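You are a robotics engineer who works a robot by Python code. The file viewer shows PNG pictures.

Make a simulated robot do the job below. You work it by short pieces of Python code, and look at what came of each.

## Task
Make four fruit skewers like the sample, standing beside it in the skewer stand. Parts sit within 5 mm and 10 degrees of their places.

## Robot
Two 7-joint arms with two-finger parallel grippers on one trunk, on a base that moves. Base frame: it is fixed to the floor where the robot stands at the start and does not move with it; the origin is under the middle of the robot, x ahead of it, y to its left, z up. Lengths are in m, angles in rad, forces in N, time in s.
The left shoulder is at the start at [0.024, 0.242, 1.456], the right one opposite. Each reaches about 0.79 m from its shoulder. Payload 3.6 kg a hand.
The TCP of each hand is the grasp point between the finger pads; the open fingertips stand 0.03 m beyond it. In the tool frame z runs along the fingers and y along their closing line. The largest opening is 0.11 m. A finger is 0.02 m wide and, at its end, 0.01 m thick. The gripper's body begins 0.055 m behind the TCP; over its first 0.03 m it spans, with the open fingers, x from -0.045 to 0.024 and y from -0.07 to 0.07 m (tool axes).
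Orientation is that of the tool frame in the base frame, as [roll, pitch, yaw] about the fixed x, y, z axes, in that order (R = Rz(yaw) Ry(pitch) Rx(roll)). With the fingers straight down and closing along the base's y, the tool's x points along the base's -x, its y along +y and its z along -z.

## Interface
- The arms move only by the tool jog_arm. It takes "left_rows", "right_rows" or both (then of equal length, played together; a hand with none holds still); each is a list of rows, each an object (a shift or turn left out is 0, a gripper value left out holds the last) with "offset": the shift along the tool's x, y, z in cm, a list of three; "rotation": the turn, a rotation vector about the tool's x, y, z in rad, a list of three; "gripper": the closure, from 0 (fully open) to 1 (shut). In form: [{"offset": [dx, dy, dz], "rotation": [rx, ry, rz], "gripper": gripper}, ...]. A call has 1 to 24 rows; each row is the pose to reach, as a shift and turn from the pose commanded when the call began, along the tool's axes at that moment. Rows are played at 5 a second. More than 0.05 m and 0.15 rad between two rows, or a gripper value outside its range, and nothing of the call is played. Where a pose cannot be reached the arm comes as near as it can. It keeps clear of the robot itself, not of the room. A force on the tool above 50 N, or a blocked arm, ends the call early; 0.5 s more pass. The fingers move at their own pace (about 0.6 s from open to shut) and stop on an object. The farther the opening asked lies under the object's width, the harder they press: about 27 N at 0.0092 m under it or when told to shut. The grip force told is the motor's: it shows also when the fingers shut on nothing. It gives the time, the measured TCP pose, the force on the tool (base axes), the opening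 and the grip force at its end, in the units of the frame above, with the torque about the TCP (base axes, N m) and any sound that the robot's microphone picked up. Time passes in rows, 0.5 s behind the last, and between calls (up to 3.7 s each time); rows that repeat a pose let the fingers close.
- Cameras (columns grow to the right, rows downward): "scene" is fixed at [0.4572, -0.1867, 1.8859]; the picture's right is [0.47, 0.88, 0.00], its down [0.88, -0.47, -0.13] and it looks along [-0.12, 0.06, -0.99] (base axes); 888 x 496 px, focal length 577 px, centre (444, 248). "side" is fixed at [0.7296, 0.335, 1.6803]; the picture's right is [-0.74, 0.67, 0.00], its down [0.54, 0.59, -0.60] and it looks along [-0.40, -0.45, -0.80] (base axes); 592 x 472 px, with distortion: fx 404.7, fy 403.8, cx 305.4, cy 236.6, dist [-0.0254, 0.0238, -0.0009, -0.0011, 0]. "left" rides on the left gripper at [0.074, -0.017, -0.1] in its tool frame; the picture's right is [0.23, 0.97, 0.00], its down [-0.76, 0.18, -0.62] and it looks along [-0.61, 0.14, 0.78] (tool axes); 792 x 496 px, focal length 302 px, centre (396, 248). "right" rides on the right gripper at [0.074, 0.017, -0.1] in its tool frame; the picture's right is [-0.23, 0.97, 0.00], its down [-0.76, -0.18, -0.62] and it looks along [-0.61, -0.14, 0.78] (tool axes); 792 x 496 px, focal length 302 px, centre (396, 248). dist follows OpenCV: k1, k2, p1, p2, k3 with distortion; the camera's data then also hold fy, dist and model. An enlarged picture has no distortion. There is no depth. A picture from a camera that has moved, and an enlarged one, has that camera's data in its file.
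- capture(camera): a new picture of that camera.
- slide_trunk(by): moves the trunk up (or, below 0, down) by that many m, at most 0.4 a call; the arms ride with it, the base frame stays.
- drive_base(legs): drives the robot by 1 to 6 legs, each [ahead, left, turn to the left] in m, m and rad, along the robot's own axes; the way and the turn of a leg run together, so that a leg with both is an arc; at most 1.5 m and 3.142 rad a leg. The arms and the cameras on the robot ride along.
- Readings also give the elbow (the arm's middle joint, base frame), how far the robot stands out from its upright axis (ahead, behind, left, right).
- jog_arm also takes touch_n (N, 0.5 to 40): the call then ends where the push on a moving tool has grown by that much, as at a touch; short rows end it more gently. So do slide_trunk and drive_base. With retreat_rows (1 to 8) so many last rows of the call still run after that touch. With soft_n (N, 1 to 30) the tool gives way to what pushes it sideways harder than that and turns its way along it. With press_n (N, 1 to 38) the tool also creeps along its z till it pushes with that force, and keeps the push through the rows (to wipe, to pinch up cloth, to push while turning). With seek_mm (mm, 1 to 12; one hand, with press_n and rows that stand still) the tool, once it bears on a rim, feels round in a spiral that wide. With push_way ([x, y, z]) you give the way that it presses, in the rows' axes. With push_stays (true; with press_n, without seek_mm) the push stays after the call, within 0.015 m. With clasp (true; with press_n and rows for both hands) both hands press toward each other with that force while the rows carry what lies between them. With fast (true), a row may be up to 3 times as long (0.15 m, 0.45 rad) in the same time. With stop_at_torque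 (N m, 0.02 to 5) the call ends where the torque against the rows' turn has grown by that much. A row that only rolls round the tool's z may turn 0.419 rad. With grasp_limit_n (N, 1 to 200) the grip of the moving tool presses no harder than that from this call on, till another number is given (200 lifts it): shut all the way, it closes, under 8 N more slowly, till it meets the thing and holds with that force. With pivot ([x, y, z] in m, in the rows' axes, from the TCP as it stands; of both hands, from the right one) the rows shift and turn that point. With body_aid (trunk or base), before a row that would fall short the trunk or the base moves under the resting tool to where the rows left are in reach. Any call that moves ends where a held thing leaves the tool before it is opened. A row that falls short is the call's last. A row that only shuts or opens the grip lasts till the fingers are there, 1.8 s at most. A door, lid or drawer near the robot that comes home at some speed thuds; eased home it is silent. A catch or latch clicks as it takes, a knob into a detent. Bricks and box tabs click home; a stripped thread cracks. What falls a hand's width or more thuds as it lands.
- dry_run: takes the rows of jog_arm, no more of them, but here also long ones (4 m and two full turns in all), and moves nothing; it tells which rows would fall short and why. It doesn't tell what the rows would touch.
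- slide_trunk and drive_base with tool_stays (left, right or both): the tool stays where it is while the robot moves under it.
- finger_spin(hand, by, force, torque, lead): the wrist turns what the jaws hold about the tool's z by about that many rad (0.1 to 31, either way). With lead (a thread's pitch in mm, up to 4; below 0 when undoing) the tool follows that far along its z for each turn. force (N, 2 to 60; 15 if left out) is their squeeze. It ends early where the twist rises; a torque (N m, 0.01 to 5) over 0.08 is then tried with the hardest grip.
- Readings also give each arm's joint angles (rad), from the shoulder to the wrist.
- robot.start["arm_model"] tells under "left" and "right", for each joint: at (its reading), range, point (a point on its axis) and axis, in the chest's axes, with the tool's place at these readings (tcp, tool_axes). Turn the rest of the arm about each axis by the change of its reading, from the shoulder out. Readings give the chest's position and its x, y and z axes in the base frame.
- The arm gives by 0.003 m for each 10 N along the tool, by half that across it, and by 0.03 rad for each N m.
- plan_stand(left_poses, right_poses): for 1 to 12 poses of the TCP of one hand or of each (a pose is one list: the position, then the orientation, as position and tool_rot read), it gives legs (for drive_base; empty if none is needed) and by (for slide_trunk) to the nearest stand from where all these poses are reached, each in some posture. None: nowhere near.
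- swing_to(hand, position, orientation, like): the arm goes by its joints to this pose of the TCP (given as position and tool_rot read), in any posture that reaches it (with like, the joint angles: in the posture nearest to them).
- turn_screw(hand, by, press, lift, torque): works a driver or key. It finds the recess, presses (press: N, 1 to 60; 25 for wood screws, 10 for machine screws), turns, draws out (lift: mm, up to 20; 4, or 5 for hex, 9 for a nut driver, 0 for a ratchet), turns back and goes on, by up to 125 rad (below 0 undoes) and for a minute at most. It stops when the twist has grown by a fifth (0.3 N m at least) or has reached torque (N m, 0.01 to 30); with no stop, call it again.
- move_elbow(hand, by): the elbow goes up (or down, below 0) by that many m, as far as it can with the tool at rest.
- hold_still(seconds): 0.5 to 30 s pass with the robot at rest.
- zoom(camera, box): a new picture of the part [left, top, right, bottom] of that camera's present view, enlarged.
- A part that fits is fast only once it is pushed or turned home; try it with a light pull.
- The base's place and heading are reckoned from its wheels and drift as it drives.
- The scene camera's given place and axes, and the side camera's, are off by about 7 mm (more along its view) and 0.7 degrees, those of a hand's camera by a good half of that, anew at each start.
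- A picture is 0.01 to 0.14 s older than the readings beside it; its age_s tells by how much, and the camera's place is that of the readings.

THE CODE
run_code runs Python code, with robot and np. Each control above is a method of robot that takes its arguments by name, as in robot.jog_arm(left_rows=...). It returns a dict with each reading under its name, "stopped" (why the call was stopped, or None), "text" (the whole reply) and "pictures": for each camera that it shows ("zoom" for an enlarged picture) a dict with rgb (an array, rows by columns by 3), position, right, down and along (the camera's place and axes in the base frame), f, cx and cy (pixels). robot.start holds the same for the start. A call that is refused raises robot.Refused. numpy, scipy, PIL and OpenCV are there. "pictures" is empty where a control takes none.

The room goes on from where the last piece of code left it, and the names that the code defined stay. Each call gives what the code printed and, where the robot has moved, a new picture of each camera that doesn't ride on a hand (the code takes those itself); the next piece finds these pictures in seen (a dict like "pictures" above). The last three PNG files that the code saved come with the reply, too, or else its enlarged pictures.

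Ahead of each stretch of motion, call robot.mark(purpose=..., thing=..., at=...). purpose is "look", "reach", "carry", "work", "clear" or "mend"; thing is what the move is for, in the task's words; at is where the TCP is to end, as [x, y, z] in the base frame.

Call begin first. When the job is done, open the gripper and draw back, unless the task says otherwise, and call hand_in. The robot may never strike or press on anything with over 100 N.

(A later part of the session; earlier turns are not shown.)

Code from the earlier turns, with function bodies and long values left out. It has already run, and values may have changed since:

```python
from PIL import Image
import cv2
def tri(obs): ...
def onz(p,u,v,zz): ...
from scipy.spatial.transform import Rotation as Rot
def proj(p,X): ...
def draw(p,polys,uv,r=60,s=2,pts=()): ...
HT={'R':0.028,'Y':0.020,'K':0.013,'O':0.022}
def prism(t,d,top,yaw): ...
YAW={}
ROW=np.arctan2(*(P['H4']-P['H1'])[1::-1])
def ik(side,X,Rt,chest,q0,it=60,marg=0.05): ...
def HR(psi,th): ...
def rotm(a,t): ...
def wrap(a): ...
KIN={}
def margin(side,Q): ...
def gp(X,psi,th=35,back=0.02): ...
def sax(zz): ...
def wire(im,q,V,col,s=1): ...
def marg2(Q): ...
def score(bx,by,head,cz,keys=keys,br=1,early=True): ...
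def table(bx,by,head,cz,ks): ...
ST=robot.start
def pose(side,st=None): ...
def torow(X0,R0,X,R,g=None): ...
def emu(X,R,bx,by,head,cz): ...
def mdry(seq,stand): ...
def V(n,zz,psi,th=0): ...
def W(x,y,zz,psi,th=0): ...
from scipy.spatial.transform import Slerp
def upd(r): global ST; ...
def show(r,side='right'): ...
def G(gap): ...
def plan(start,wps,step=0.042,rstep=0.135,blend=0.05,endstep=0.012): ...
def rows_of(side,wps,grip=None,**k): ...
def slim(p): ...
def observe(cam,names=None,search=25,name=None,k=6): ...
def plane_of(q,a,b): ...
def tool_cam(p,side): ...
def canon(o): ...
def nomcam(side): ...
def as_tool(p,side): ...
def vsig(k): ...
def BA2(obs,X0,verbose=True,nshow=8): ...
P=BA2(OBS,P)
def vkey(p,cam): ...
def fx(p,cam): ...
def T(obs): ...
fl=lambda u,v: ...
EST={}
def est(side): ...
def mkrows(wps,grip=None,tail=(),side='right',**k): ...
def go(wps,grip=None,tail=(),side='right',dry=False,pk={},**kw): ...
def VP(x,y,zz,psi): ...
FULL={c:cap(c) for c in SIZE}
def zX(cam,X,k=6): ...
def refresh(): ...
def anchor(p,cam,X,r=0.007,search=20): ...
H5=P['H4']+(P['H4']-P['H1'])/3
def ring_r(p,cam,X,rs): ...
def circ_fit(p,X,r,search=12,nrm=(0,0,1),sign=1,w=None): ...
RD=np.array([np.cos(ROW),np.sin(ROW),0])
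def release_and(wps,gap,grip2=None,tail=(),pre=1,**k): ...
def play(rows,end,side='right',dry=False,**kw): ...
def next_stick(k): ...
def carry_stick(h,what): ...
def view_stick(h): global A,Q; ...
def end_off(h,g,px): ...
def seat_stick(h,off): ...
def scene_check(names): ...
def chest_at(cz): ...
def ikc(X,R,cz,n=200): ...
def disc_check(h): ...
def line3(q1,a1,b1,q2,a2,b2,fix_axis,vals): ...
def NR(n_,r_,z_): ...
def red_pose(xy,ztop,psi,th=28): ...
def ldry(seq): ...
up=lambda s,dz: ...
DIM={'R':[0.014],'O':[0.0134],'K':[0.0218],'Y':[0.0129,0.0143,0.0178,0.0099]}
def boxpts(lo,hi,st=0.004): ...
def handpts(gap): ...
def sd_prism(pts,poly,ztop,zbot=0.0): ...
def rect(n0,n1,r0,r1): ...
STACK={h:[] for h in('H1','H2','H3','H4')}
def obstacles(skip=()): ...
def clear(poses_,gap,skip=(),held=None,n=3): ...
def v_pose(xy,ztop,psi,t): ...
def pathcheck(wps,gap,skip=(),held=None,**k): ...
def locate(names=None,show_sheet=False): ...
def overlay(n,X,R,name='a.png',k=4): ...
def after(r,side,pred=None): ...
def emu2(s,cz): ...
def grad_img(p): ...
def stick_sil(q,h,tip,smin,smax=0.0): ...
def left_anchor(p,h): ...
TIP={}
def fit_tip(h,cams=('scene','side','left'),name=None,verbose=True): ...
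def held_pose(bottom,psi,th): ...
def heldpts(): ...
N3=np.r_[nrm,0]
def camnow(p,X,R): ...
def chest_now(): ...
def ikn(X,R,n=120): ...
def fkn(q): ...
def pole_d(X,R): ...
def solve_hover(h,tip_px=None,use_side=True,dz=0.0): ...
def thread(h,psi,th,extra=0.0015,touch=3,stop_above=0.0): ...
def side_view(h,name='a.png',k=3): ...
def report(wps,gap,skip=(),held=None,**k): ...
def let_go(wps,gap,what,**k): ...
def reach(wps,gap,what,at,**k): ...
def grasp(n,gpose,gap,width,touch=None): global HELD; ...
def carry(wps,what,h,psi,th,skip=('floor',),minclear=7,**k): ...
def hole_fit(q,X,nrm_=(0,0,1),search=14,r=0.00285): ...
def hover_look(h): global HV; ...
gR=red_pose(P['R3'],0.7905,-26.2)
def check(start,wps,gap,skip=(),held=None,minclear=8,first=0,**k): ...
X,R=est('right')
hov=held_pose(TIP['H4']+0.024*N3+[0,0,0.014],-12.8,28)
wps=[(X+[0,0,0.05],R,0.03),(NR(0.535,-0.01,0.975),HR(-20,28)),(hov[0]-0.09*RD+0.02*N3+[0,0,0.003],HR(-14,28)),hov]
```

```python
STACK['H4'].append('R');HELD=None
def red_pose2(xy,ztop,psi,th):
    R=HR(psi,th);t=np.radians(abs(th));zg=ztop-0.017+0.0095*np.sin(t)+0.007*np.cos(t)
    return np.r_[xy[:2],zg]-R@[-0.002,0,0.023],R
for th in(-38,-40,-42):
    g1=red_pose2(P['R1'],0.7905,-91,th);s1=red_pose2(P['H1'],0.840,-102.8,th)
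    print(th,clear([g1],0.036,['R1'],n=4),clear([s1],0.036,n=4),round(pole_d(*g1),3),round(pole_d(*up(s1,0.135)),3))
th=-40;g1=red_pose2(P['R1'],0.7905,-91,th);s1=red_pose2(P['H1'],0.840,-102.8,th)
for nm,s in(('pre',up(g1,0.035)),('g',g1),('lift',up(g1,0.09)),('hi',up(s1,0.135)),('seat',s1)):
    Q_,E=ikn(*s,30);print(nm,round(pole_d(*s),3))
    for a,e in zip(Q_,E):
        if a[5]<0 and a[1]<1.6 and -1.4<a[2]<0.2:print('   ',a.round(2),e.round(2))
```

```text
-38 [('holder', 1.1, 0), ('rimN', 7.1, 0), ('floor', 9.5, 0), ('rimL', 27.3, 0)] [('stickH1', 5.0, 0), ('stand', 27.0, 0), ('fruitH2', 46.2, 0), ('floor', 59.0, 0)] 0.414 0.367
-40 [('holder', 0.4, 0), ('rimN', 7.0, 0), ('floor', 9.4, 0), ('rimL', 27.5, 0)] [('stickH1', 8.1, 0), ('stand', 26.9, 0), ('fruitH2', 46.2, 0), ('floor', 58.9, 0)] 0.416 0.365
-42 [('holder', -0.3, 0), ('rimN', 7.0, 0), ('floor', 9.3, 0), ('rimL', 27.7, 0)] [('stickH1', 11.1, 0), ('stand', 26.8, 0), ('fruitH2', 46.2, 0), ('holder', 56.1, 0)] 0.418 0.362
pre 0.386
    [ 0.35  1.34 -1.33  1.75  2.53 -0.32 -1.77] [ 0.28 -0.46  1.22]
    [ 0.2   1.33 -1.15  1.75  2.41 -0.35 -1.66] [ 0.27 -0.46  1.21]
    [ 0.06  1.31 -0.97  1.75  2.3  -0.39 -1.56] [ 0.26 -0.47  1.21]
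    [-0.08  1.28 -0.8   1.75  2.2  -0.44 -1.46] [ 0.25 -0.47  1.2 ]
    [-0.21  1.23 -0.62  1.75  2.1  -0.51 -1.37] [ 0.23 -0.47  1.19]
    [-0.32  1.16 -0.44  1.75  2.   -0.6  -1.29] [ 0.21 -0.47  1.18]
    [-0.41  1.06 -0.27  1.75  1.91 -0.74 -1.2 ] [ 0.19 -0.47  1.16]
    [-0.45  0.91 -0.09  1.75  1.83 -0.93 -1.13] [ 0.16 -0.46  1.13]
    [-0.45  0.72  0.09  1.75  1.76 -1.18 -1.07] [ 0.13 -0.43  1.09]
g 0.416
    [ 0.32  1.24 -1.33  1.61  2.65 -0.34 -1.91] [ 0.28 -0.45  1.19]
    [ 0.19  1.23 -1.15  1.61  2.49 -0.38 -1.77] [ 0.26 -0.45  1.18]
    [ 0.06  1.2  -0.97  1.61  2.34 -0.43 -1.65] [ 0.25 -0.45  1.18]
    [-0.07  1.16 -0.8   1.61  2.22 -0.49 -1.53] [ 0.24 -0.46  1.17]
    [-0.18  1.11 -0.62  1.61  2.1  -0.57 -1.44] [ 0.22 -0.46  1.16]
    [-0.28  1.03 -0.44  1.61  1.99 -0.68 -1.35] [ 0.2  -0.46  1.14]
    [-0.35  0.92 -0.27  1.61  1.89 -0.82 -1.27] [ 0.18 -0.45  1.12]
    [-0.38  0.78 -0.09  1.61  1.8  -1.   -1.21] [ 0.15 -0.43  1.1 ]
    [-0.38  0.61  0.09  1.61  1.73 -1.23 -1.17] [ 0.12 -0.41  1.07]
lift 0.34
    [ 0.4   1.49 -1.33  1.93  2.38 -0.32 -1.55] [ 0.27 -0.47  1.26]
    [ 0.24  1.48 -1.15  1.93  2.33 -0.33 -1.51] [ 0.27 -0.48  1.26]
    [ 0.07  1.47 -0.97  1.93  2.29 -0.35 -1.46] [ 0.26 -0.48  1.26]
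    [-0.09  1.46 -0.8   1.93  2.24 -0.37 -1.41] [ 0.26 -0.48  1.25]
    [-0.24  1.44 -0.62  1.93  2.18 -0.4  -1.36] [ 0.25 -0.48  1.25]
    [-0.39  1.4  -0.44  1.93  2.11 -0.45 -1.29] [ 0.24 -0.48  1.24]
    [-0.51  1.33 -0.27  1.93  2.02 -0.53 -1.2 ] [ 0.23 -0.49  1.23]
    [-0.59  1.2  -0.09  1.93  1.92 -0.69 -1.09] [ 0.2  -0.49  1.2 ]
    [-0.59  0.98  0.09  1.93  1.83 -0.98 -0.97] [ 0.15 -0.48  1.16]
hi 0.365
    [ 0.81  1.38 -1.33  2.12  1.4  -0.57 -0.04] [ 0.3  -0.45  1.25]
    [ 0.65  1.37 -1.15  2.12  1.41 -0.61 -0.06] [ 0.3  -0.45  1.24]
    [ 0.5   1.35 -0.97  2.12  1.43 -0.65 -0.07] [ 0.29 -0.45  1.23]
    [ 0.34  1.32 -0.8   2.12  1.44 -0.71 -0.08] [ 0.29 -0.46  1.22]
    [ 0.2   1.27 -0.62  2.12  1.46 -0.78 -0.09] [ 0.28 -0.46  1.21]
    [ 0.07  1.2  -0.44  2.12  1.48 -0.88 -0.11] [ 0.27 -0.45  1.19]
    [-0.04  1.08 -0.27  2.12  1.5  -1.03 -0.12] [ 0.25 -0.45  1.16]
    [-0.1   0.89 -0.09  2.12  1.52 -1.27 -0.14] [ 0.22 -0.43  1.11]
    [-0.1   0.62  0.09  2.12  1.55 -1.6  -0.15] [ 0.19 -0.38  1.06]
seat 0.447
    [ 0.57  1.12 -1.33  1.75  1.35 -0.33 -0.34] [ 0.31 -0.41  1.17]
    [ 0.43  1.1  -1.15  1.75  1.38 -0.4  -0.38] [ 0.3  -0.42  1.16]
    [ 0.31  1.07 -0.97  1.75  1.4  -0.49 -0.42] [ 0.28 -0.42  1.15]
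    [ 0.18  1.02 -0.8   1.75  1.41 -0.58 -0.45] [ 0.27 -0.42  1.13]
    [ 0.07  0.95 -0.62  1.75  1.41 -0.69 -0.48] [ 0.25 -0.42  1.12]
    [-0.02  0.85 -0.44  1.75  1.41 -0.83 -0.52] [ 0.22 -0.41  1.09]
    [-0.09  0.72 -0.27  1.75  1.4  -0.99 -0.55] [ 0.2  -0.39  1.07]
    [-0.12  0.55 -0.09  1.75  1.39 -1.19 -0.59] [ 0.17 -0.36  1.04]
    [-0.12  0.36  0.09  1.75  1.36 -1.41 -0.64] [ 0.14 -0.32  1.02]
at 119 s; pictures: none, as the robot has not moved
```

```python
g1=red_pose2(P['R1']+[0,0.001,0],0.7965,-91,-40);print(clear([g1],0.036,['R1'],n=4))
X,R=est('right');w1=X-0.02*N3+[0,0,0.128]
wA=[(X-0.016*N3+[0,0,0.04],R,0.03),(w1,R)]
Rg=g1[1];sl=Slerp([0,1],Rot.from_matrix([R,Rg]))
wB=[(NR(0.425,0.02,0.985),sl(0.6).as_matrix()),(g1[0]+[0.003,0.02,0.115],sl(0.92).as_matrix()),up(g1,0.03)]
check((X,R),wA,0.04,['fruitH4'],endstep=0.02,blend=0.02);check((w1,R),wB,0.04,blend=0.045)
X0,R0=est('right');print(robot.dry_run(right_rows=[torow(X0,R0,*s[:2]) for s in wA+wB+[g1,up(g1,0.06),up(s1,0.14),s1]])['text'])
let_go(wA,0.040,'red piece on the skewer',endstep=0.02,blend=0.02)
reach(wB,0.038,'last red piece',g1[0],blend=0.045)
refresh();Image.fromarray(FULL['right']['rgb']).save('r.png')
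```

```text
[('holder', 5.3, 0), ('rimN', 8.8, 0), ('floor', 15.4, 0), ('rimL', 29.8, 0)]
rows 5 clear [('stickH4', 13.0, 0), ('stickH3', 18.7, 0), ('stickH5', 19.5, 0)] pole 0.704
rows 16 clear [('stickH1', 10.2, 9), ('R1', 18.4, 15), ('stickH2', 22.7, 4)] pole 0.336
every row is in reach
t 120.7 stop: None X [0.4696 0.1695 0.9847] psi -12.51 zax [ 0.4613 -0.0979 -0.8818] F [0.1, -0.3, -0.2] gap 0.0406 grip 0.0 q [0.831, 0.009, -0.949, 1.389, 0.974, -2.316, -0.794] elb [0.3201, -0.0899, 1.0993] chest 1.312
t 124.8 stop: None X [ 0.3707 -0.2011  0.8385] psi -91.04 zax [ 0.0143  0.641  -0.7674] F [-0.8, -0.7, 0.4] gap 0.0374 grip 0.1 q [-0.291, 0.206, 0.511, 1.77, 1.637, -1.874, -0.981] elb [0.0814, -0.3102, 1.0177] chest 1.312
["right joints allow a turn about the tool's z of: [4.014, -1.92]"]
at 125 s; pictures: scene, side, r.png
```

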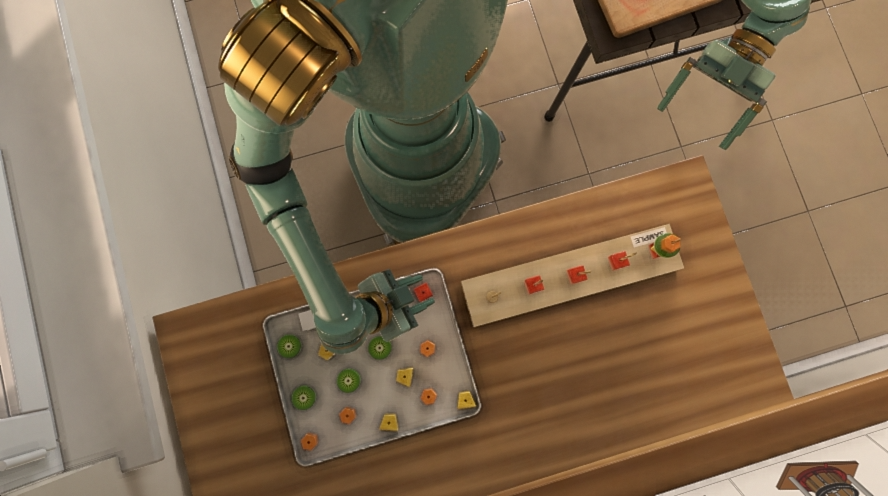

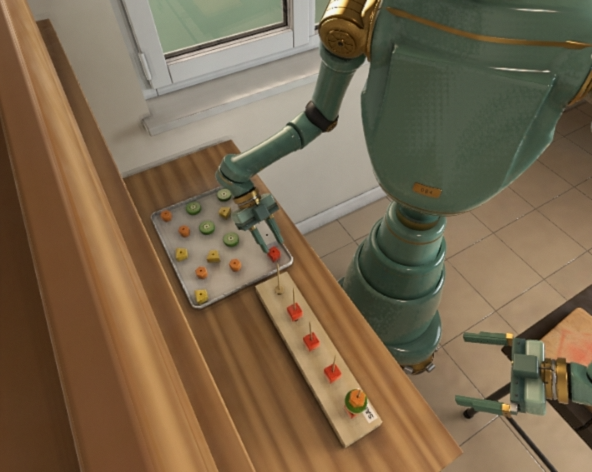

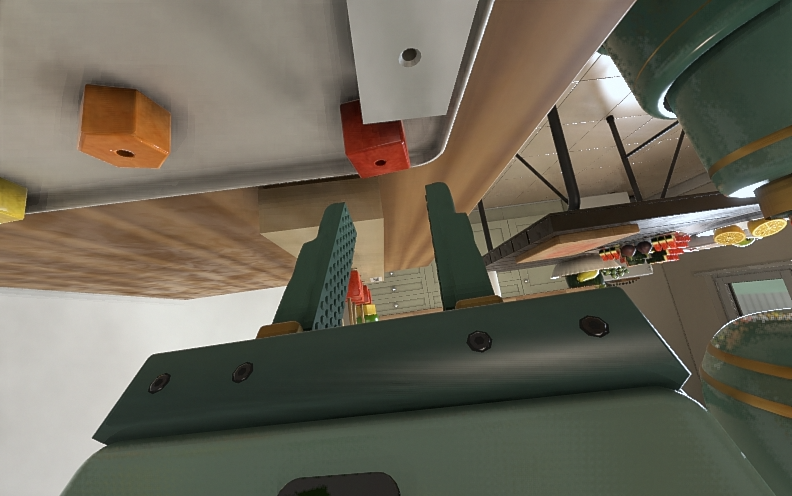

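```python
Xt,Rt=locate(['R1','O1']);overlay('R1',Xt,Rt,'b.png')
def finger_overlay(cam,X,R,name,k=6):
    p=zX(cam,X+0.02*R[:,2],k);q=fx(p,cam) if cam!='left' else left_anchor(p,'H1')[0];im=p['rgb'].copy();g=ST['right_finger_gap']/2
    for sg in(1,-1):
        V_=np.array([[x,sg*y,z_] for z_ in(0.03,0.003) for x,y in((0.0095,g),(0.0095,g+0.0095),(-0.0095,g+0.0095),(-0.0095,g))]);wire(im,q,V_@R.T+X,(0,255,255))
    Image.fromarray(im).save(name)
finger_overlay('scene',Xt,Rt,'a.png');finger_overlay('side',Xt,Rt,'c.png')
```

```text
seen {'R1': 0.0, 'O1': 0.01} true-est mm [-0.3 -0.7  0.1] mrad [-2.  -1.6  0.2]
at 125 s; pictures: b.png, a.png, c.png
```

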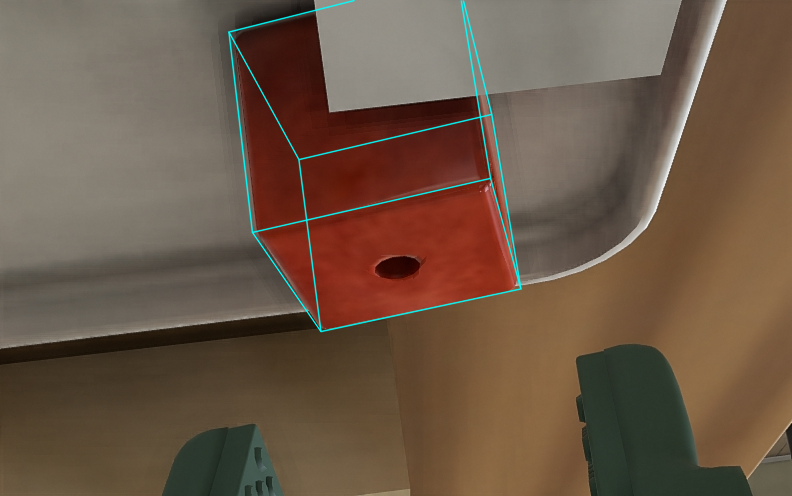

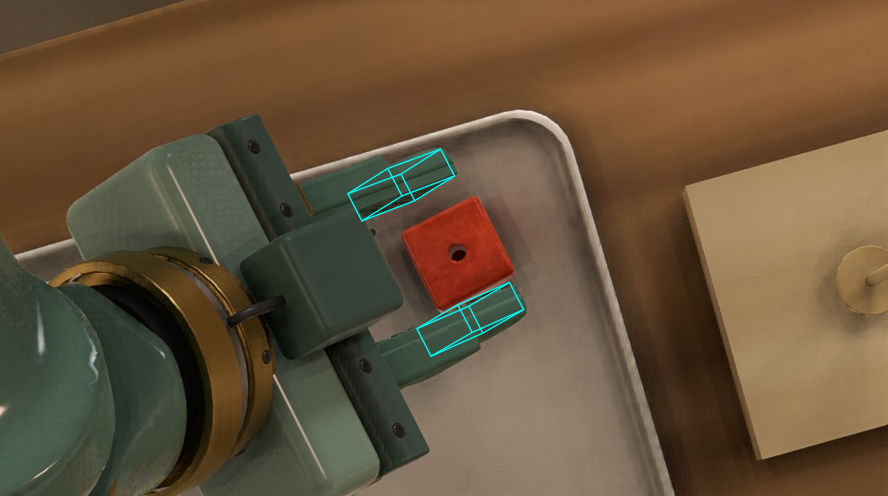

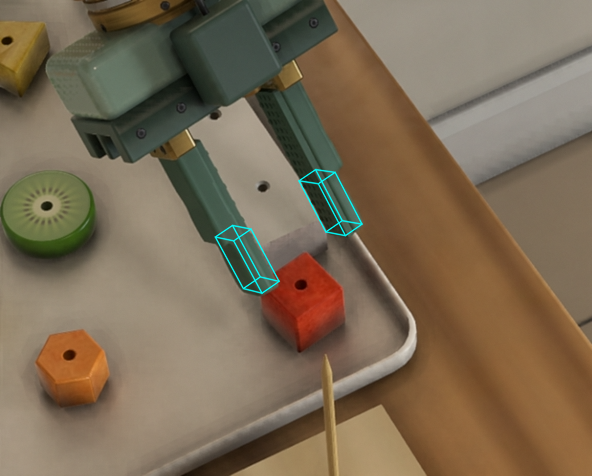

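```python
fit_tip('H1')
grasp('R1',g1,0.036,0.0272)
X,R=est('right');hov=held_pose(TIP['H1']-0.020*RD+[0,0,0.013],-102.8,-40)
wps=[(X+[0,0,0.05],R,0.03),(hov[0]-0.035*RD-0.012*N3+[0,0,-0.004],HR(-100,-40)),hov]
r=carry(wps,'red piece onto the skewer','H1',-102.8,-40,blend=0.04)
_=None
```

```text
H1 tip-socket mm [1.8 5.6] [0.79 1.26 0.62]
clear [('holder', 5.3, 0), ('rimN', 8.8, 0), ('floor', 15.4, 0)]
t 127.5 stop: None X [ 0.372  -0.1992  0.8065] psi -90.91 zax [ 0.0098  0.6434 -0.7655] F [-0.4, -0.2, -1.5] gap 0.0273 grip 8.8 q [-0.246, 0.173, 0.517, 1.644, 1.574, -1.831, -1.1] elb [0.0878, -0.2974, 1.013] chest 1.312
["right joints allow a turn about the tool's z of: [4.014, -1.745]"]
rows 8 clear [('stickH1', 12.1, 5), ('holder', 16.5, 0), ('rimN', 35.6, 0)] pole 0.324
t 130.5 stop: None X [ 0.4369 -0.1059  0.9899] psi -102.77 zax [ 0.1417  0.6269 -0.7661] F [0.6, 0.9, -1.3] gap 0.0273 grip 8.2 q [-0.077, 0.379, 0.278, 2.142, 1.628, -1.939, -0.152] elb [0.1619, -0.3207, 1.0225] chest 1.3131
at 131 s; pictures: scene, side, 603_zoom.png, 604_zoom.png, 605_zoom.png
```

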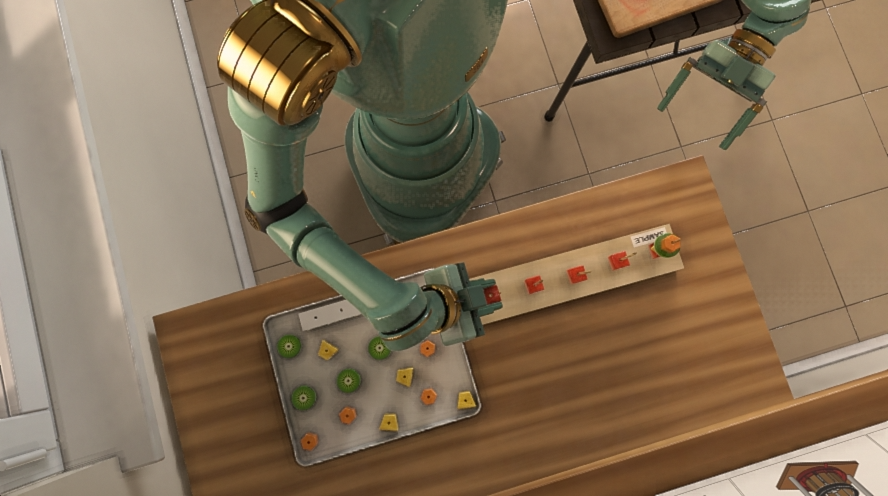

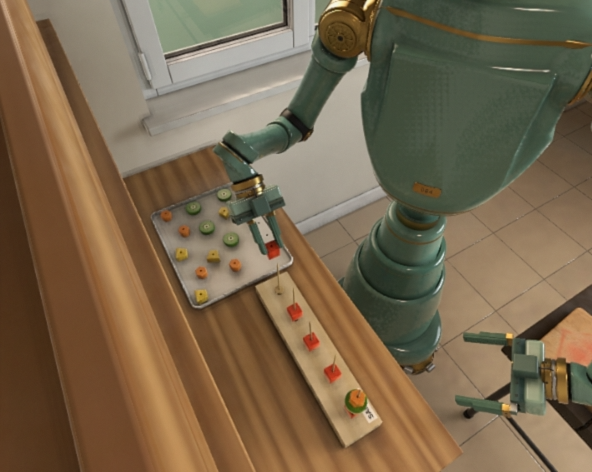

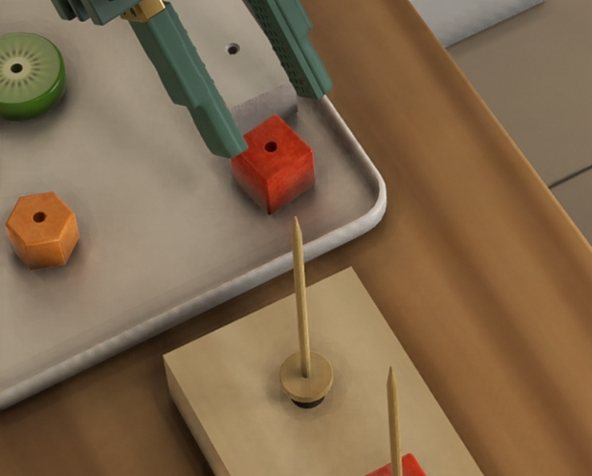

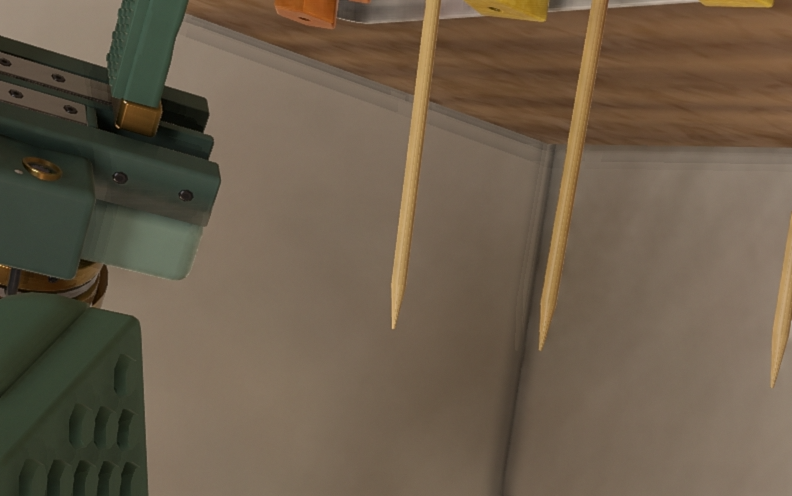

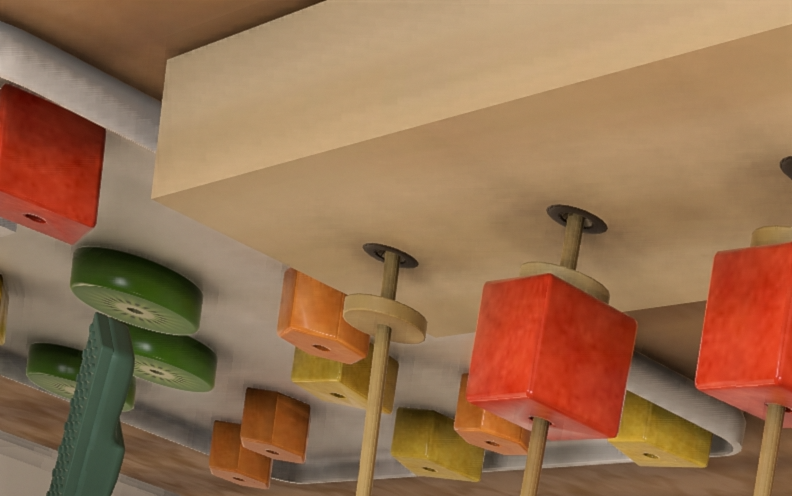

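```python
hover_look('H1')
X,R=est('right');top=X+R@HV['top'];p=zX('scene',top);q=fx(p,'scene');c,s,E=hole_fit(q,top,search=9);print('scene hole off',((onz(q,*c,top[2])-top)*1000).round(1),s);Image.fromarray(draw(p,[c+E],c,100,2,[proj(q,top),proj(q,TIP['H1'])])).save('b.png')
```

```text
hole in hand moved mm [-4.31 -1.29  3.62] score 0.99
side hole off px [ -8.8 -12.8] 0.32 -> mm at that height [-1.3 -6.5  0. ]
scene hole off [-0.4 -2.5  0. ] 0.4275135160350205
at 131 s; pictures: s.png, b.png
```

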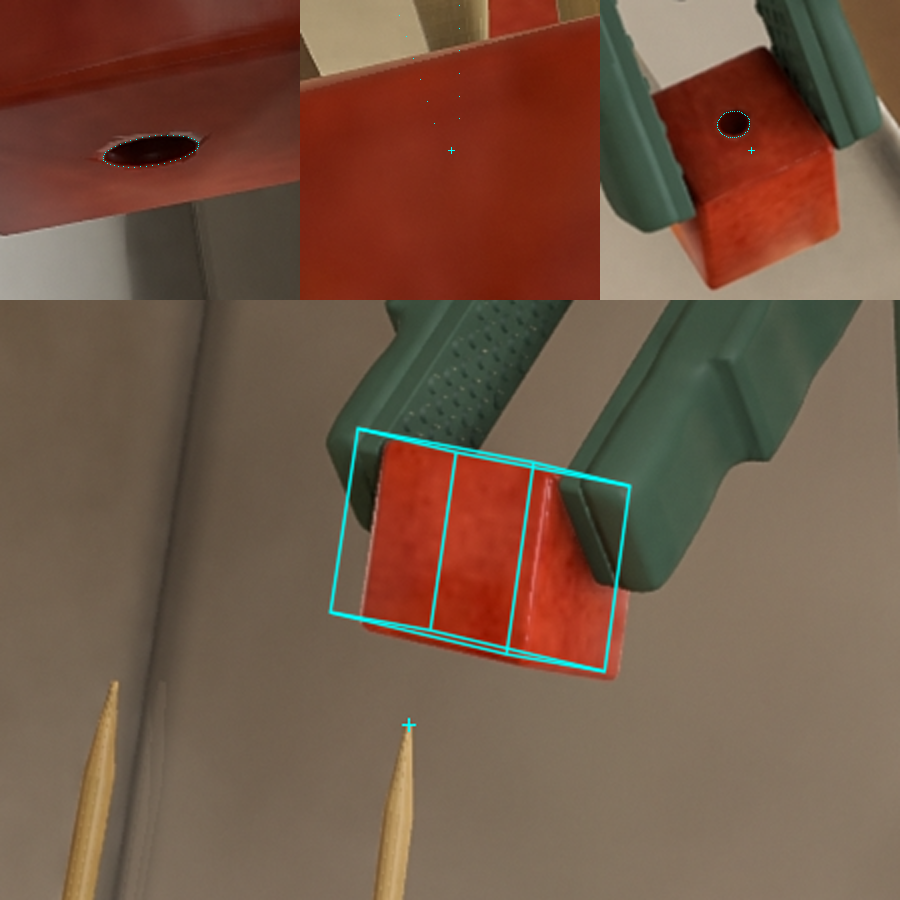

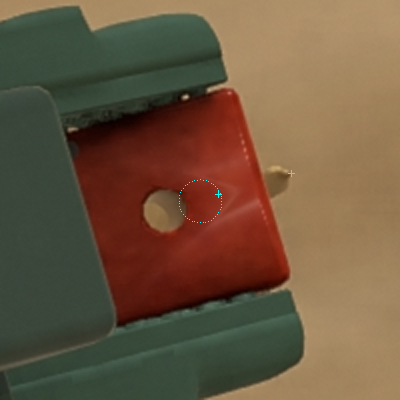

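```python
uv=(np.array([164,210])+0.5)/2-0.5+np.round(c)-100;c3,s3,E3=hole_fit(q,onz(q,*uv,top[2]),search=3);c4,s4,_=circ_fit(HV['qs'],onz(HV['qs'],*HV['cs'],top[2]),0.0029,4)
Xh,res=tri([(q,*c3),(HV['qs'],*c4)]);pred=X+R@HELD['top'];print(uv,c3,s3,s4,Xh,res,'vs planned',((Xh-pred)*1000).round(1))
pl=zX('left',(Xh+TIP['H1'])/2,6);ql=left_anchor(pl,'H1')[0];im=pl['rgb'].copy();wire(im,ql,prism('R',DIM['R'],Xh,ROW),(0,255,255));cv2.drawMarker(im,tuple(np.round(proj(ql,TIP['H1'])).astype(int)),(0,255,255),cv2.MARKER_CROSS,7,1)
Image.fromarray(cv2.resize(im[::-1,::-1][98:398,171:621],None,fx=2,fy=2,interpolation=cv2.INTER_CUBIC)).save('s.png')
```

```text
[419.75 257.75] [419.75 258.25] 0.9564068010821242 0.6450787097707588 [ 0.4409 -0.092   0.9742] [np.float64(0.1), np.float64(0.1)] vs planned [ 0.9 -2.  -0.7]
at 131 s; pictures: s.png
```

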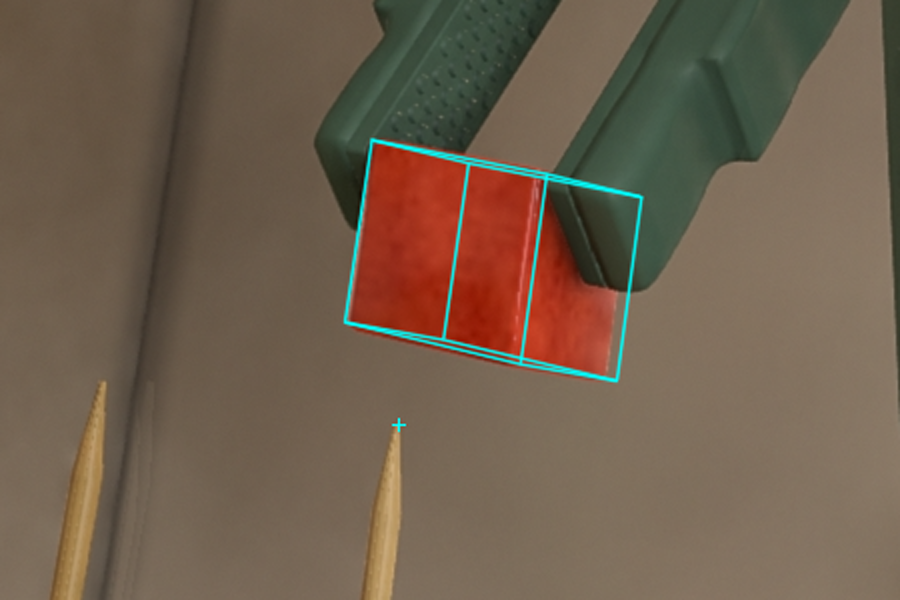

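```python
EST['right']=(X+(Xh-pred),R)
print(clear([held_pose(np.r_[P['H1'][:2],0.8118],-102.8,-40)],0.028,n=4))
r=thread('H1',-102.8,-40);side_view('H1',k=4)
```

```text
[('stickH1', 7.1, 0), ('stand', 32.7, 0), ('fruitH2', 44.6, 0), ('stickH2', 62.9, 0)]
t 138.1 stop: None X [ 0.4385 -0.089   0.8558] psi -102.69 zax [ 0.1397  0.6273 -0.7661] F [1.0, -0.3, 1.9] gap 0.0273 grip 7.7 q [-0.087, 0.143, 0.271, 1.775, 1.314, -1.653, -0.679] elb [0.1272, -0.2599, 1.001] chest 1.3127
bottom above seat by reading mm -0.8 rows 22
at 138 s; pictures: scene, side, a.png
```

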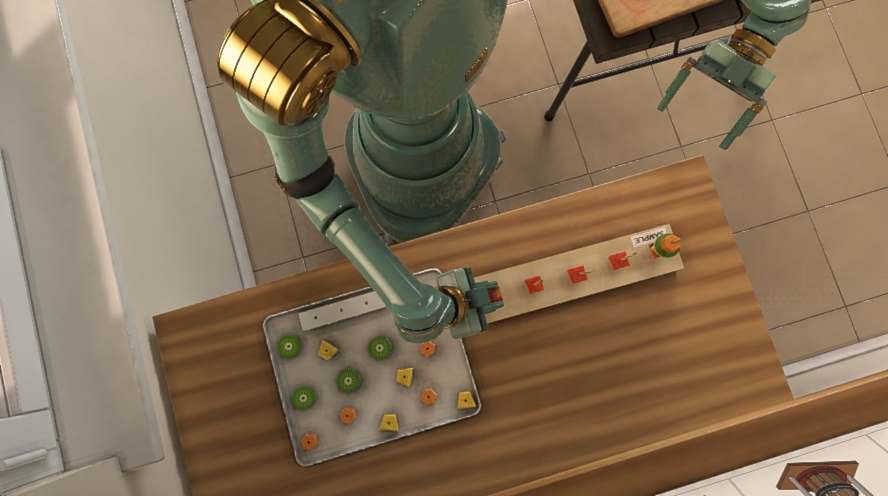

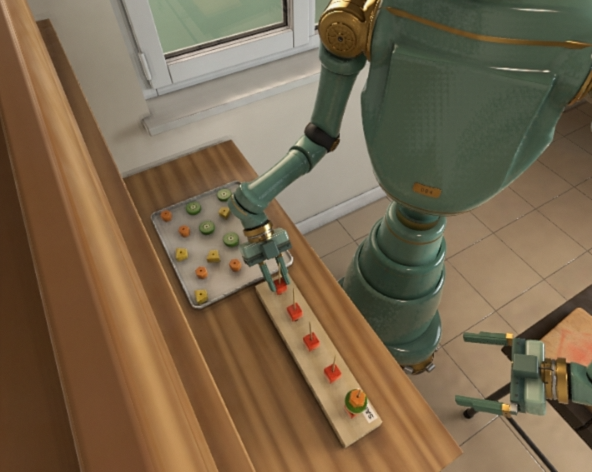

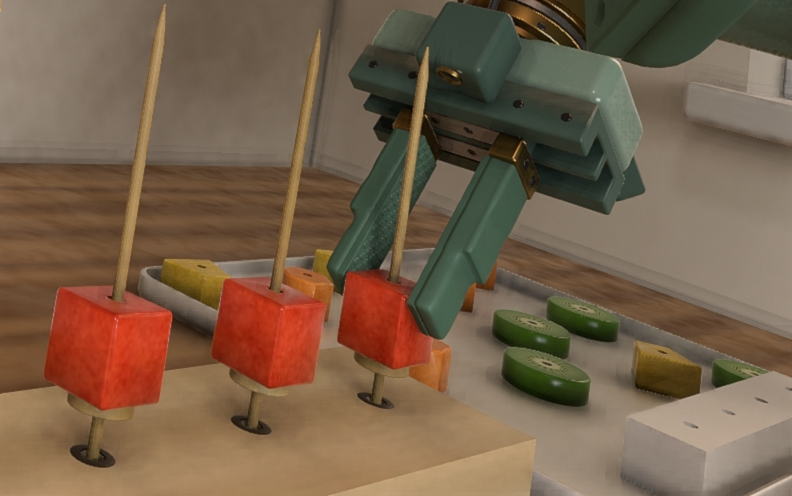

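```python
STACK['H1'].append('R');HELD=None
STIPS=np.array([0.5114,0.241,0.9347])
def sax(zz): return H5+(STIPS-H5)*(zz-H5[2])/(STIPS[2]-H5[2])
p=zX('left',H5+[0,0,0.06],4);q=left_anchor(p,'H4')[0];im=cv2.resize(p['rgb'],None,fx=2,fy=2,interpolation=cv2.INTER_CUBIC)
for t,zt,yw,col in(('R',0.8402,77.2,(0,255,255)),('Y',0.8602,193,(0,0,255)),('O',0.8952,64.5,(255,255,255))):
    V_=prism(t,DIM[t],sax(zt),np.radians(yw));V_[len(V_)//2:,:2]+=(sax(zt-HT[t])-sax(zt))[:2];wire(im,q,V_,col,2)
Image.fromarray(im[::-1,::-1][:,400:1200]).save('s.png')
def q7range(s):
    Q_,E=ikn(*s,300);k=(Q_[:,5]<0)&(Q_[:,1]<1.5)&(Q_[:,2]<0.6)
    Q0,E0=ikn(s[0],s[1]@rotm([0,0,1],np.pi)[0],300);k=(Q0[:,5]<0)&(Q0[:,1]<1.5)&(Q0[:,2]<0.7);Q0=Q0[k];E0=E0[k]
    return [(round(float(Q0[i,2]),1),round(float((Q0[i,6]+np.pi)),2),round(float(E0[i,2]),2)) for i in [np.abs(Q0[:,2]-v).argmin() for v in(-2.2,-1.5,-0.9,-0.4,0,0.4)]]
for h in('H1','H2','H3','H4'):
    for zz in(0.968,0.86):print(h,zz,'place -257',q7range(v_pose(P[h],zz,-257,'Y')))
for n,psi in(('Y3',56.8),('Y4',70.6)):print(n,'pick',psi,q7range(v_pose(P[n],P[n][2],psi,'Y')))
```

```text
H1 0.968 place -257 [(-2.2, 3.24, 1.32), (-1.5, 3.32, 1.23), (-0.9, 3.4, 1.16), (-0.4, 3.6, 1.07), (-0.4, 3.65, 1.06), (-0.4, 3.65, 1.06)]
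H1 0.86 place -257 [(-2.2, 3.2, 1.26), (-1.5, 3.17, 1.18), (-0.9, 3.12, 1.11), (-0.4, 3.02, 1.04), (-0.0, 2.74, 1.01), (0.4, 2.15, 1.03)]
H2 0.968 place -257 [(-2.2, 3.23, 1.33), (-1.5, 3.37, 1.22), (-0.9, 3.48, 1.13), (-0.5, 3.67, 1.07), (-0.5, 3.67, 1.07), (-0.5, 3.67, 1.07)]
H2 0.86 place -257 [(-2.2, 3.17, 1.26), (-1.5, 3.2, 1.16), (-0.9, 3.15, 1.09), (-0.4, 2.99, 1.03), (-0.0, 2.65, 1.02), (0.3, 2.27, 1.04)]
H3 0.968 place -257 [(-2.2, 3.14, 1.33), (-1.5, 3.34, 1.22), (-0.9, 3.44, 1.13), (-0.4, 3.46, 1.07), (-0.0, 3.05, 1.07), (0.1, 2.86, 1.08)]
H3 0.86 place -257 [(-2.2, 3.05, 1.25), (-1.5, 3.14, 1.16), (-0.9, 3.09, 1.09), (-0.4, 2.9, 1.05), (-0.0, 2.61, 1.06), (0.2, 2.41, 1.07)]
H4 0.968 place -257 [(-2.2, 2.99, 1.31), (-1.5, 3.21, 1.22), (-0.9, 3.25, 1.15), (-0.4, 3.13, 1.12), (-0.0, 2.86, 1.12), (0.0, 2.82, 1.12)]
H4 0.86 place -257 [(-2.2, 2.83, 1.22), (-1.5, 2.94, 1.17), (-0.9, 2.9, 1.13), (-0.4, 2.76, 1.12), (-0.0, 2.6, 1.12), (0.2, 2.51, 1.12)]
Y3 pick 56.8 [(-2.2, 2.53, 1.22), (-1.5, 2.69, 1.19), (-0.9, 2.73, 1.15), (-0.4, 2.72, 1.12), (-0.0, 2.66, 1.09), (0.4, 2.52, 1.06)]
Y4 pick 70.6 [(-2.2, 2.63, 1.2), (-1.5, 2.76, 1.16), (-0.9, 2.77, 1.12), (-0.4, 2.71, 1.09), (-0.0, 2.6, 1.07), (0.4, 2.42, 1.06)]
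at 138 s; pictures: s.png
```

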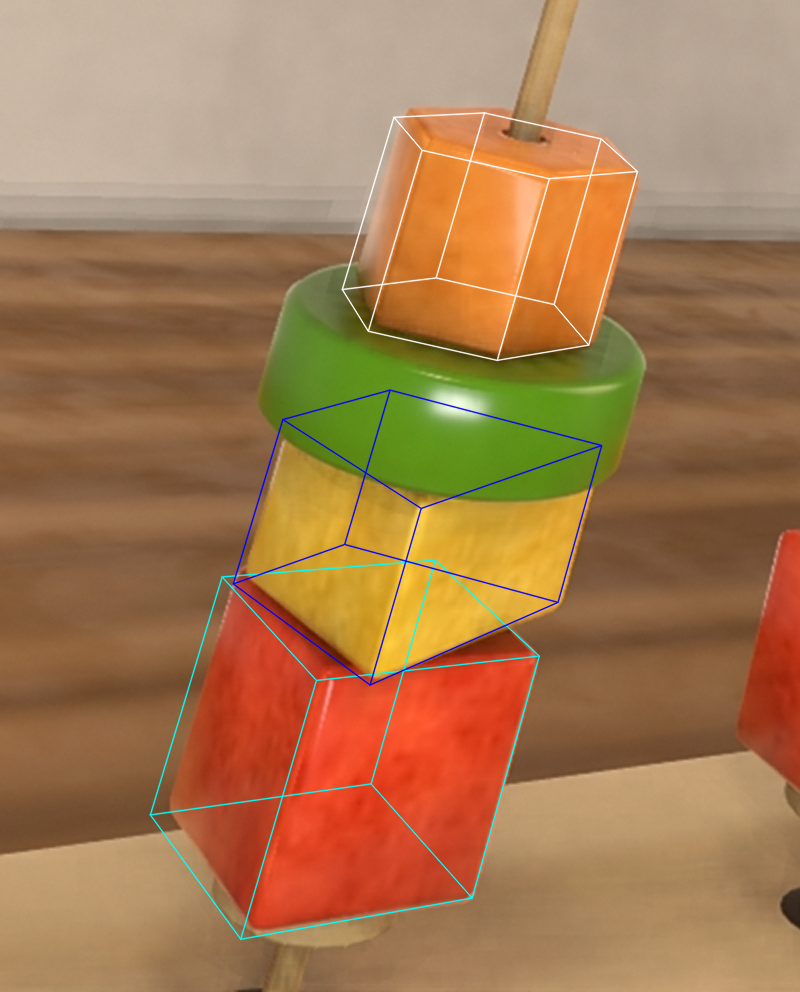

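```python
for n,a in dict(Y1=120.3,Y2=52.6,Y3=326.8,Y4=340.6).items():YAW[n]=np.radians(a)
def y_pose(n,psi): 
    X_,R_=v_pose(P[n],P[n][2],psi,'Y');return X_-0.0006*np.array([np.cos(YAW[n]),np.sin(YAW[n]),0]),R_
X,R=est('right');gY=y_pose('Y1',-149.7)
w1=X-0.04*RD+[0,0,0.025];wA=[(w1,R,0.03)]
wB=[(np.array([0.405,-0.30,0.862]),HR(-132,-12)),up(gY,0.028)]
check((X,R),wA,0.04,['fruitH1'],minclear=6,endstep=0.016);check((w1,R),wB,0.04,blend=0.05)
let_go(wA,0.040,'red piece on the skewer',endstep=0.016)
reach(wB,0.038,'first yellow piece',gY[0],blend=0.05)
refresh();Xt,Rt=locate();overlay('Y1',Xt,Rt,'b.png');side_view('H2',k=3)
```

```text
rows 3 clear [('stickH1', 13.0, 0), ('stand', 38.7, 0), ('fruitH2', 56.6, 0)] pole 0.401
rows 10 clear [('Y1', 20.0, 9), ('holder', 23.4, 9), ('fruitH1', 29.4, 0)] pole 0.328
t 139.6 stop: None X [ 0.4299 -0.1271  0.8811] psi -102.66 zax [ 0.1388  0.6275 -0.7661] F [0.1, -0.1, 0.1] gap 0.0403 grip 0.1 q [-0.161, 0.211, 0.342, 1.876, 1.443, -1.733, -0.627] elb [0.1143, -0.2901, 1.0089] chest 1.3116
t 142.9 stop: None X [ 0.3798 -0.3956  0.832 ] psi -149.6 zax [ 0.0004  0.0032 -1.    ] F [1.7, 0.0, -0.5] gap 0.0379 grip 0.1 q [-0.349, 0.379, 0.63, 1.737, 1.168, -1.941, 0.037] elb [0.0943, -0.3648, 1.0403] chest 1.3116
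["right joints allow a turn about the tool's z of: [5.236, -3.316]"]
seen {'K2': 0.08, 'K3': 0.01, 'K4': 0.02, 'O4': 0.04, 'Y1': 0.02} true-est mm [-0.7  2.8  0.4] mrad [ 1.4 -0.1  2.7]
at 143 s; pictures: scene, side, b.png, a.png
```

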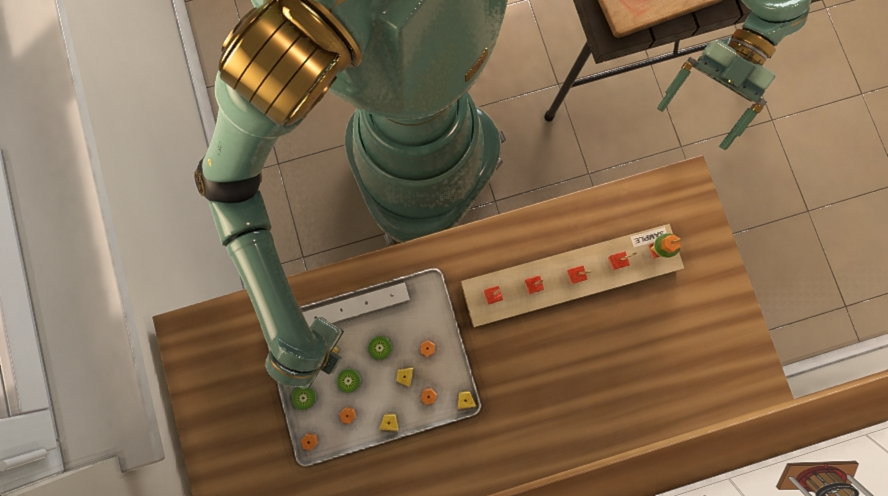

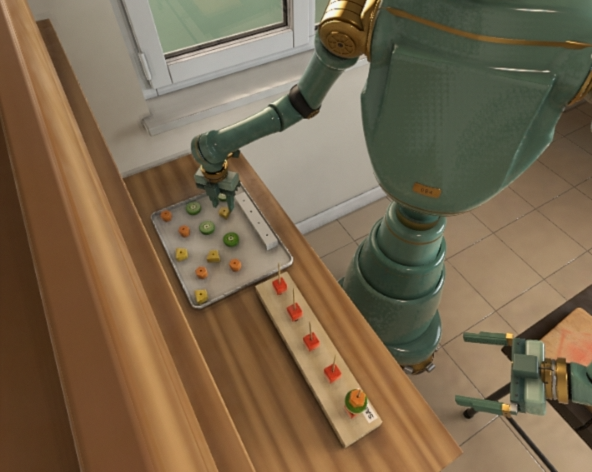

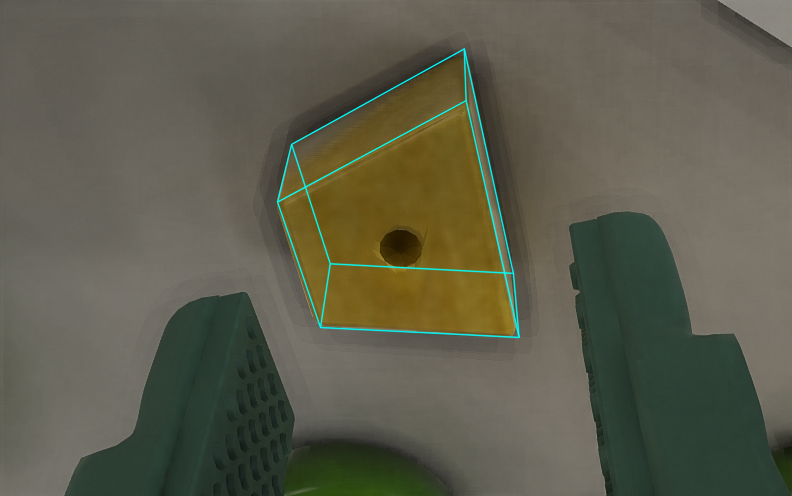

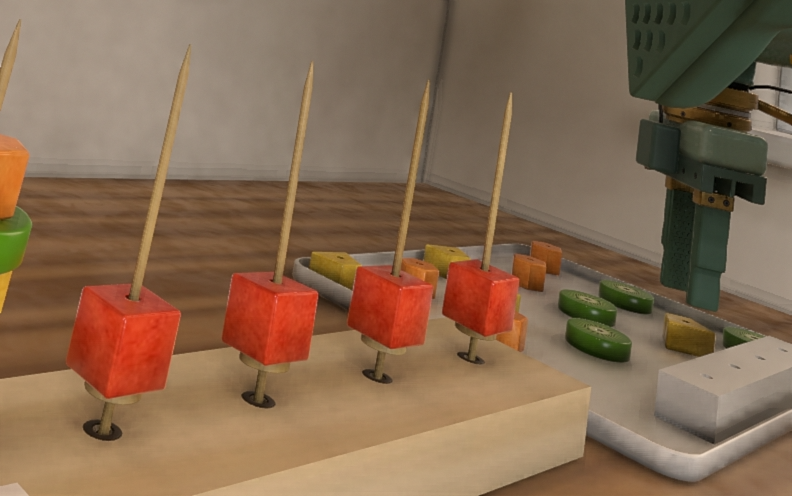

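```python
for h in('H1','H2','H3','H4'):fit_tip(h)
grasp('Y1',gY,0.036,0.0268)
def sim(pl,q=None):
    q=np.array(ST['right_joint angles'] if q is None else q,float);pos,Rc=chest_now();rg=KIN['right']['rg'];out=[];prev=fkn(q)[:2]
    for s in pl:
        sl=Slerp([0,1],Rot.from_matrix([prev[1],s[1]]));n=max(1,int(np.linalg.norm(s[0]-prev[0])/0.015)+1)
        for t in np.arange(1,n+1)/n:
            q,e,_=ik('right',Rc.T@(prev[0]+t*(s[0]-prev[0])-pos),Rc.T@sl(t).as_matrix(),np.zeros(3),q,it=15,marg=0.03)
        prev=s[:2];out.append((q.copy(),e))
    m=[margin('right',o[0][None])[0] for o in out];print('sim end q',out[-1][0].round(2),'min margin',round(min(m),2),'at',int(np.argmin(m)),out[int(np.argmin(m))][0].round(2),'max err',round(max(o[1] for o in out),4));return out[-1][0]
def vhover(h,psi,off=0.011,dz=0.015):
    return held_pose(TIP[h]-off*HR(psi,0)[:,0]+[0,0,dz],psi,0)
X,R=est('right');hov=vhover('H1',-77)
wps=[(X+[0,0,0.035],R,0.03),(np.array([0.425,-0.27,0.90]),HR(-120,0)),(hov[0]-0.065*RD+[0,0,0.002],HR(-85,0)),hov]
pl=plan((X,R),wps,blend=0.04);q=sim(pl);sim([held_pose(np.r_[P['H1'][:2],0.84],-77,0)],q);check((X,R),wps,0.027,['floor'],heldpts(),first=1,blend=0.04)
```

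```text
H1 tip-socket mm [-3.   4.8] [1.11 1.3  0.57]
H2 tip-socket mm [-0.9 -3.7] [1.27 1.1  0.58]
H3 tip-socket mm [ 6.3 -4.7] [0.98 0.92 0.62]
H4 tip-socket mm [-2.6 -0.9] [0.92 0.86 0.67]
clear [('floor', 11.0, 0), ('holder', 20.5, 0), ('K2', 32.9, 0)]
t 145.8 stop: None X [ 0.3815 -0.3999  0.8023] psi -150.0 zax [-0.0023  0.004  -1.    ] F [-0.8, -0.7, 0.5] gap 0.0273 grip 8.2 q [-0.321, 0.379, 0.599, 1.621, 1.091, -1.819, -0.047] elb [0.1004, -0.3589, 1.0379] chest 1.3116
["right joints allow a turn about the tool's z of: [5.061, -3.142]"]
sim end q [ 0.47  0.57 -0.47  2.    1.94 -2.73  0.51] min margin 0.13 at 12 [ 0.47  0.57 -0.47  2.    1.94 -2.73  0.51] max err 0.0
sim end q [ 0.21  0.3  -0.22  1.78  1.21 -2.34 -0.21] min margin 0.52 at 0 [ 0.21  0.3  -0.22  1.78  1.21 -2.34 -0.21] max err 0.0
rows 13 clear [('stickH1', 15.0, 11), ('holder', 30.6, 0), ('K2', 35.5, 0)] pole 0.323
at 146 s; pictures: scene, side, 670_zoom.png, 671_zoom.png, 672_zoom.png
```

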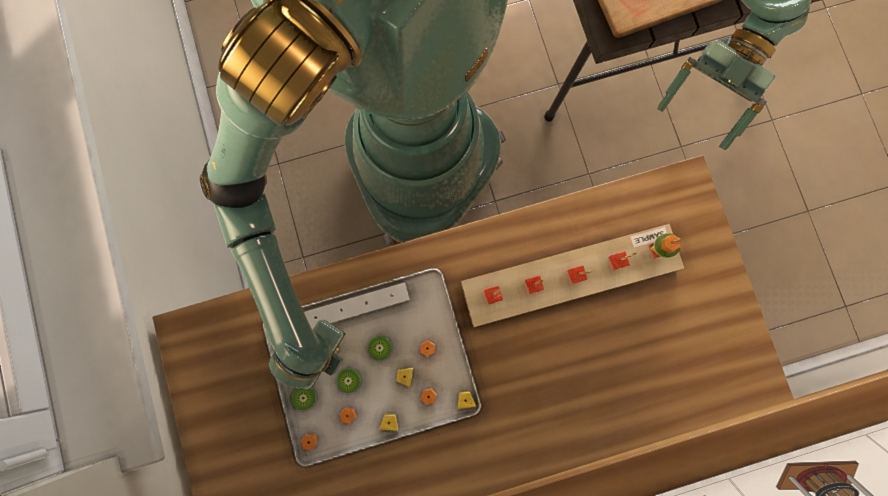

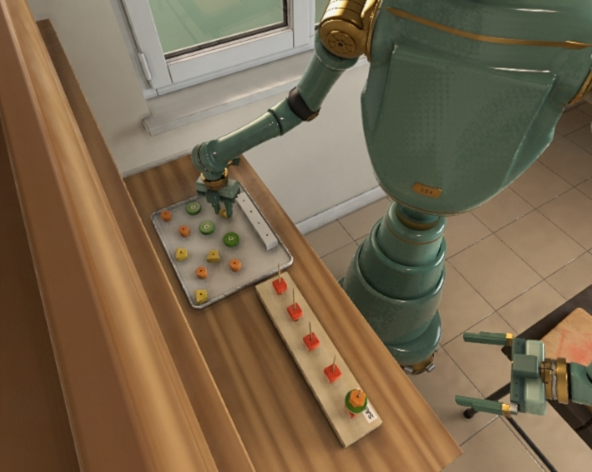

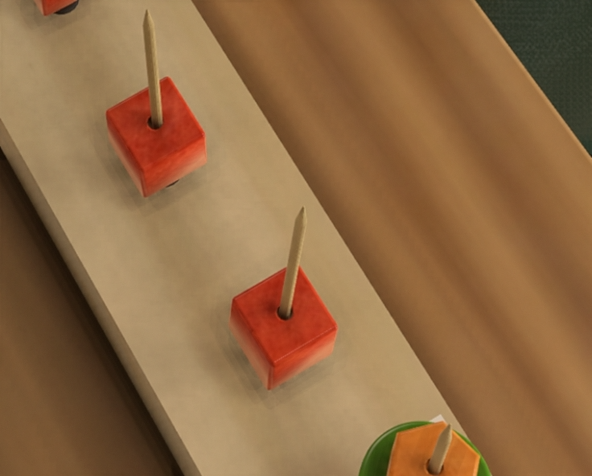

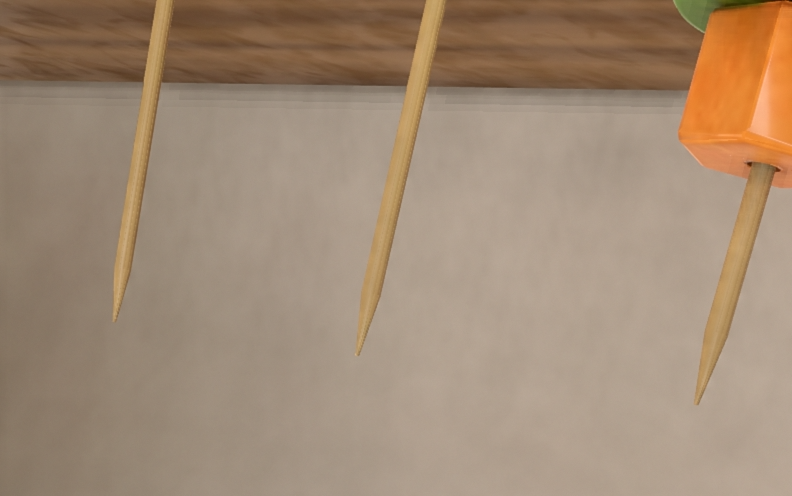

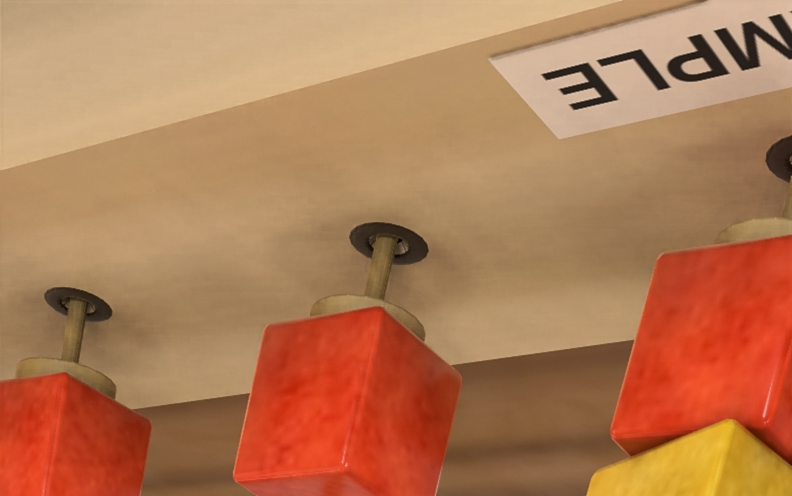

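```python
r=carry(wps,'yellow piece onto the skewer','H1',-77,0,blend=0.04)
```

```text
rows 13 clear [('stickH1', 15.0, 11), ('holder', 30.6, 0), ('K2', 35.5, 0)] pole 0.323
t 148.9 stop: None X [ 0.4399 -0.0596  0.9915] psi -76.95 zax [ 0.001  -0.0018 -1.    ] F [0.0, -0.3, -0.5] gap 0.0273 grip 7.7 q [0.559, 0.696, -0.627, 2.0, 1.85, -2.459, 0.391] elb [0.3245, -0.3172, 1.1044] chest 1.3119
at 149 s; pictures: scene, side
```

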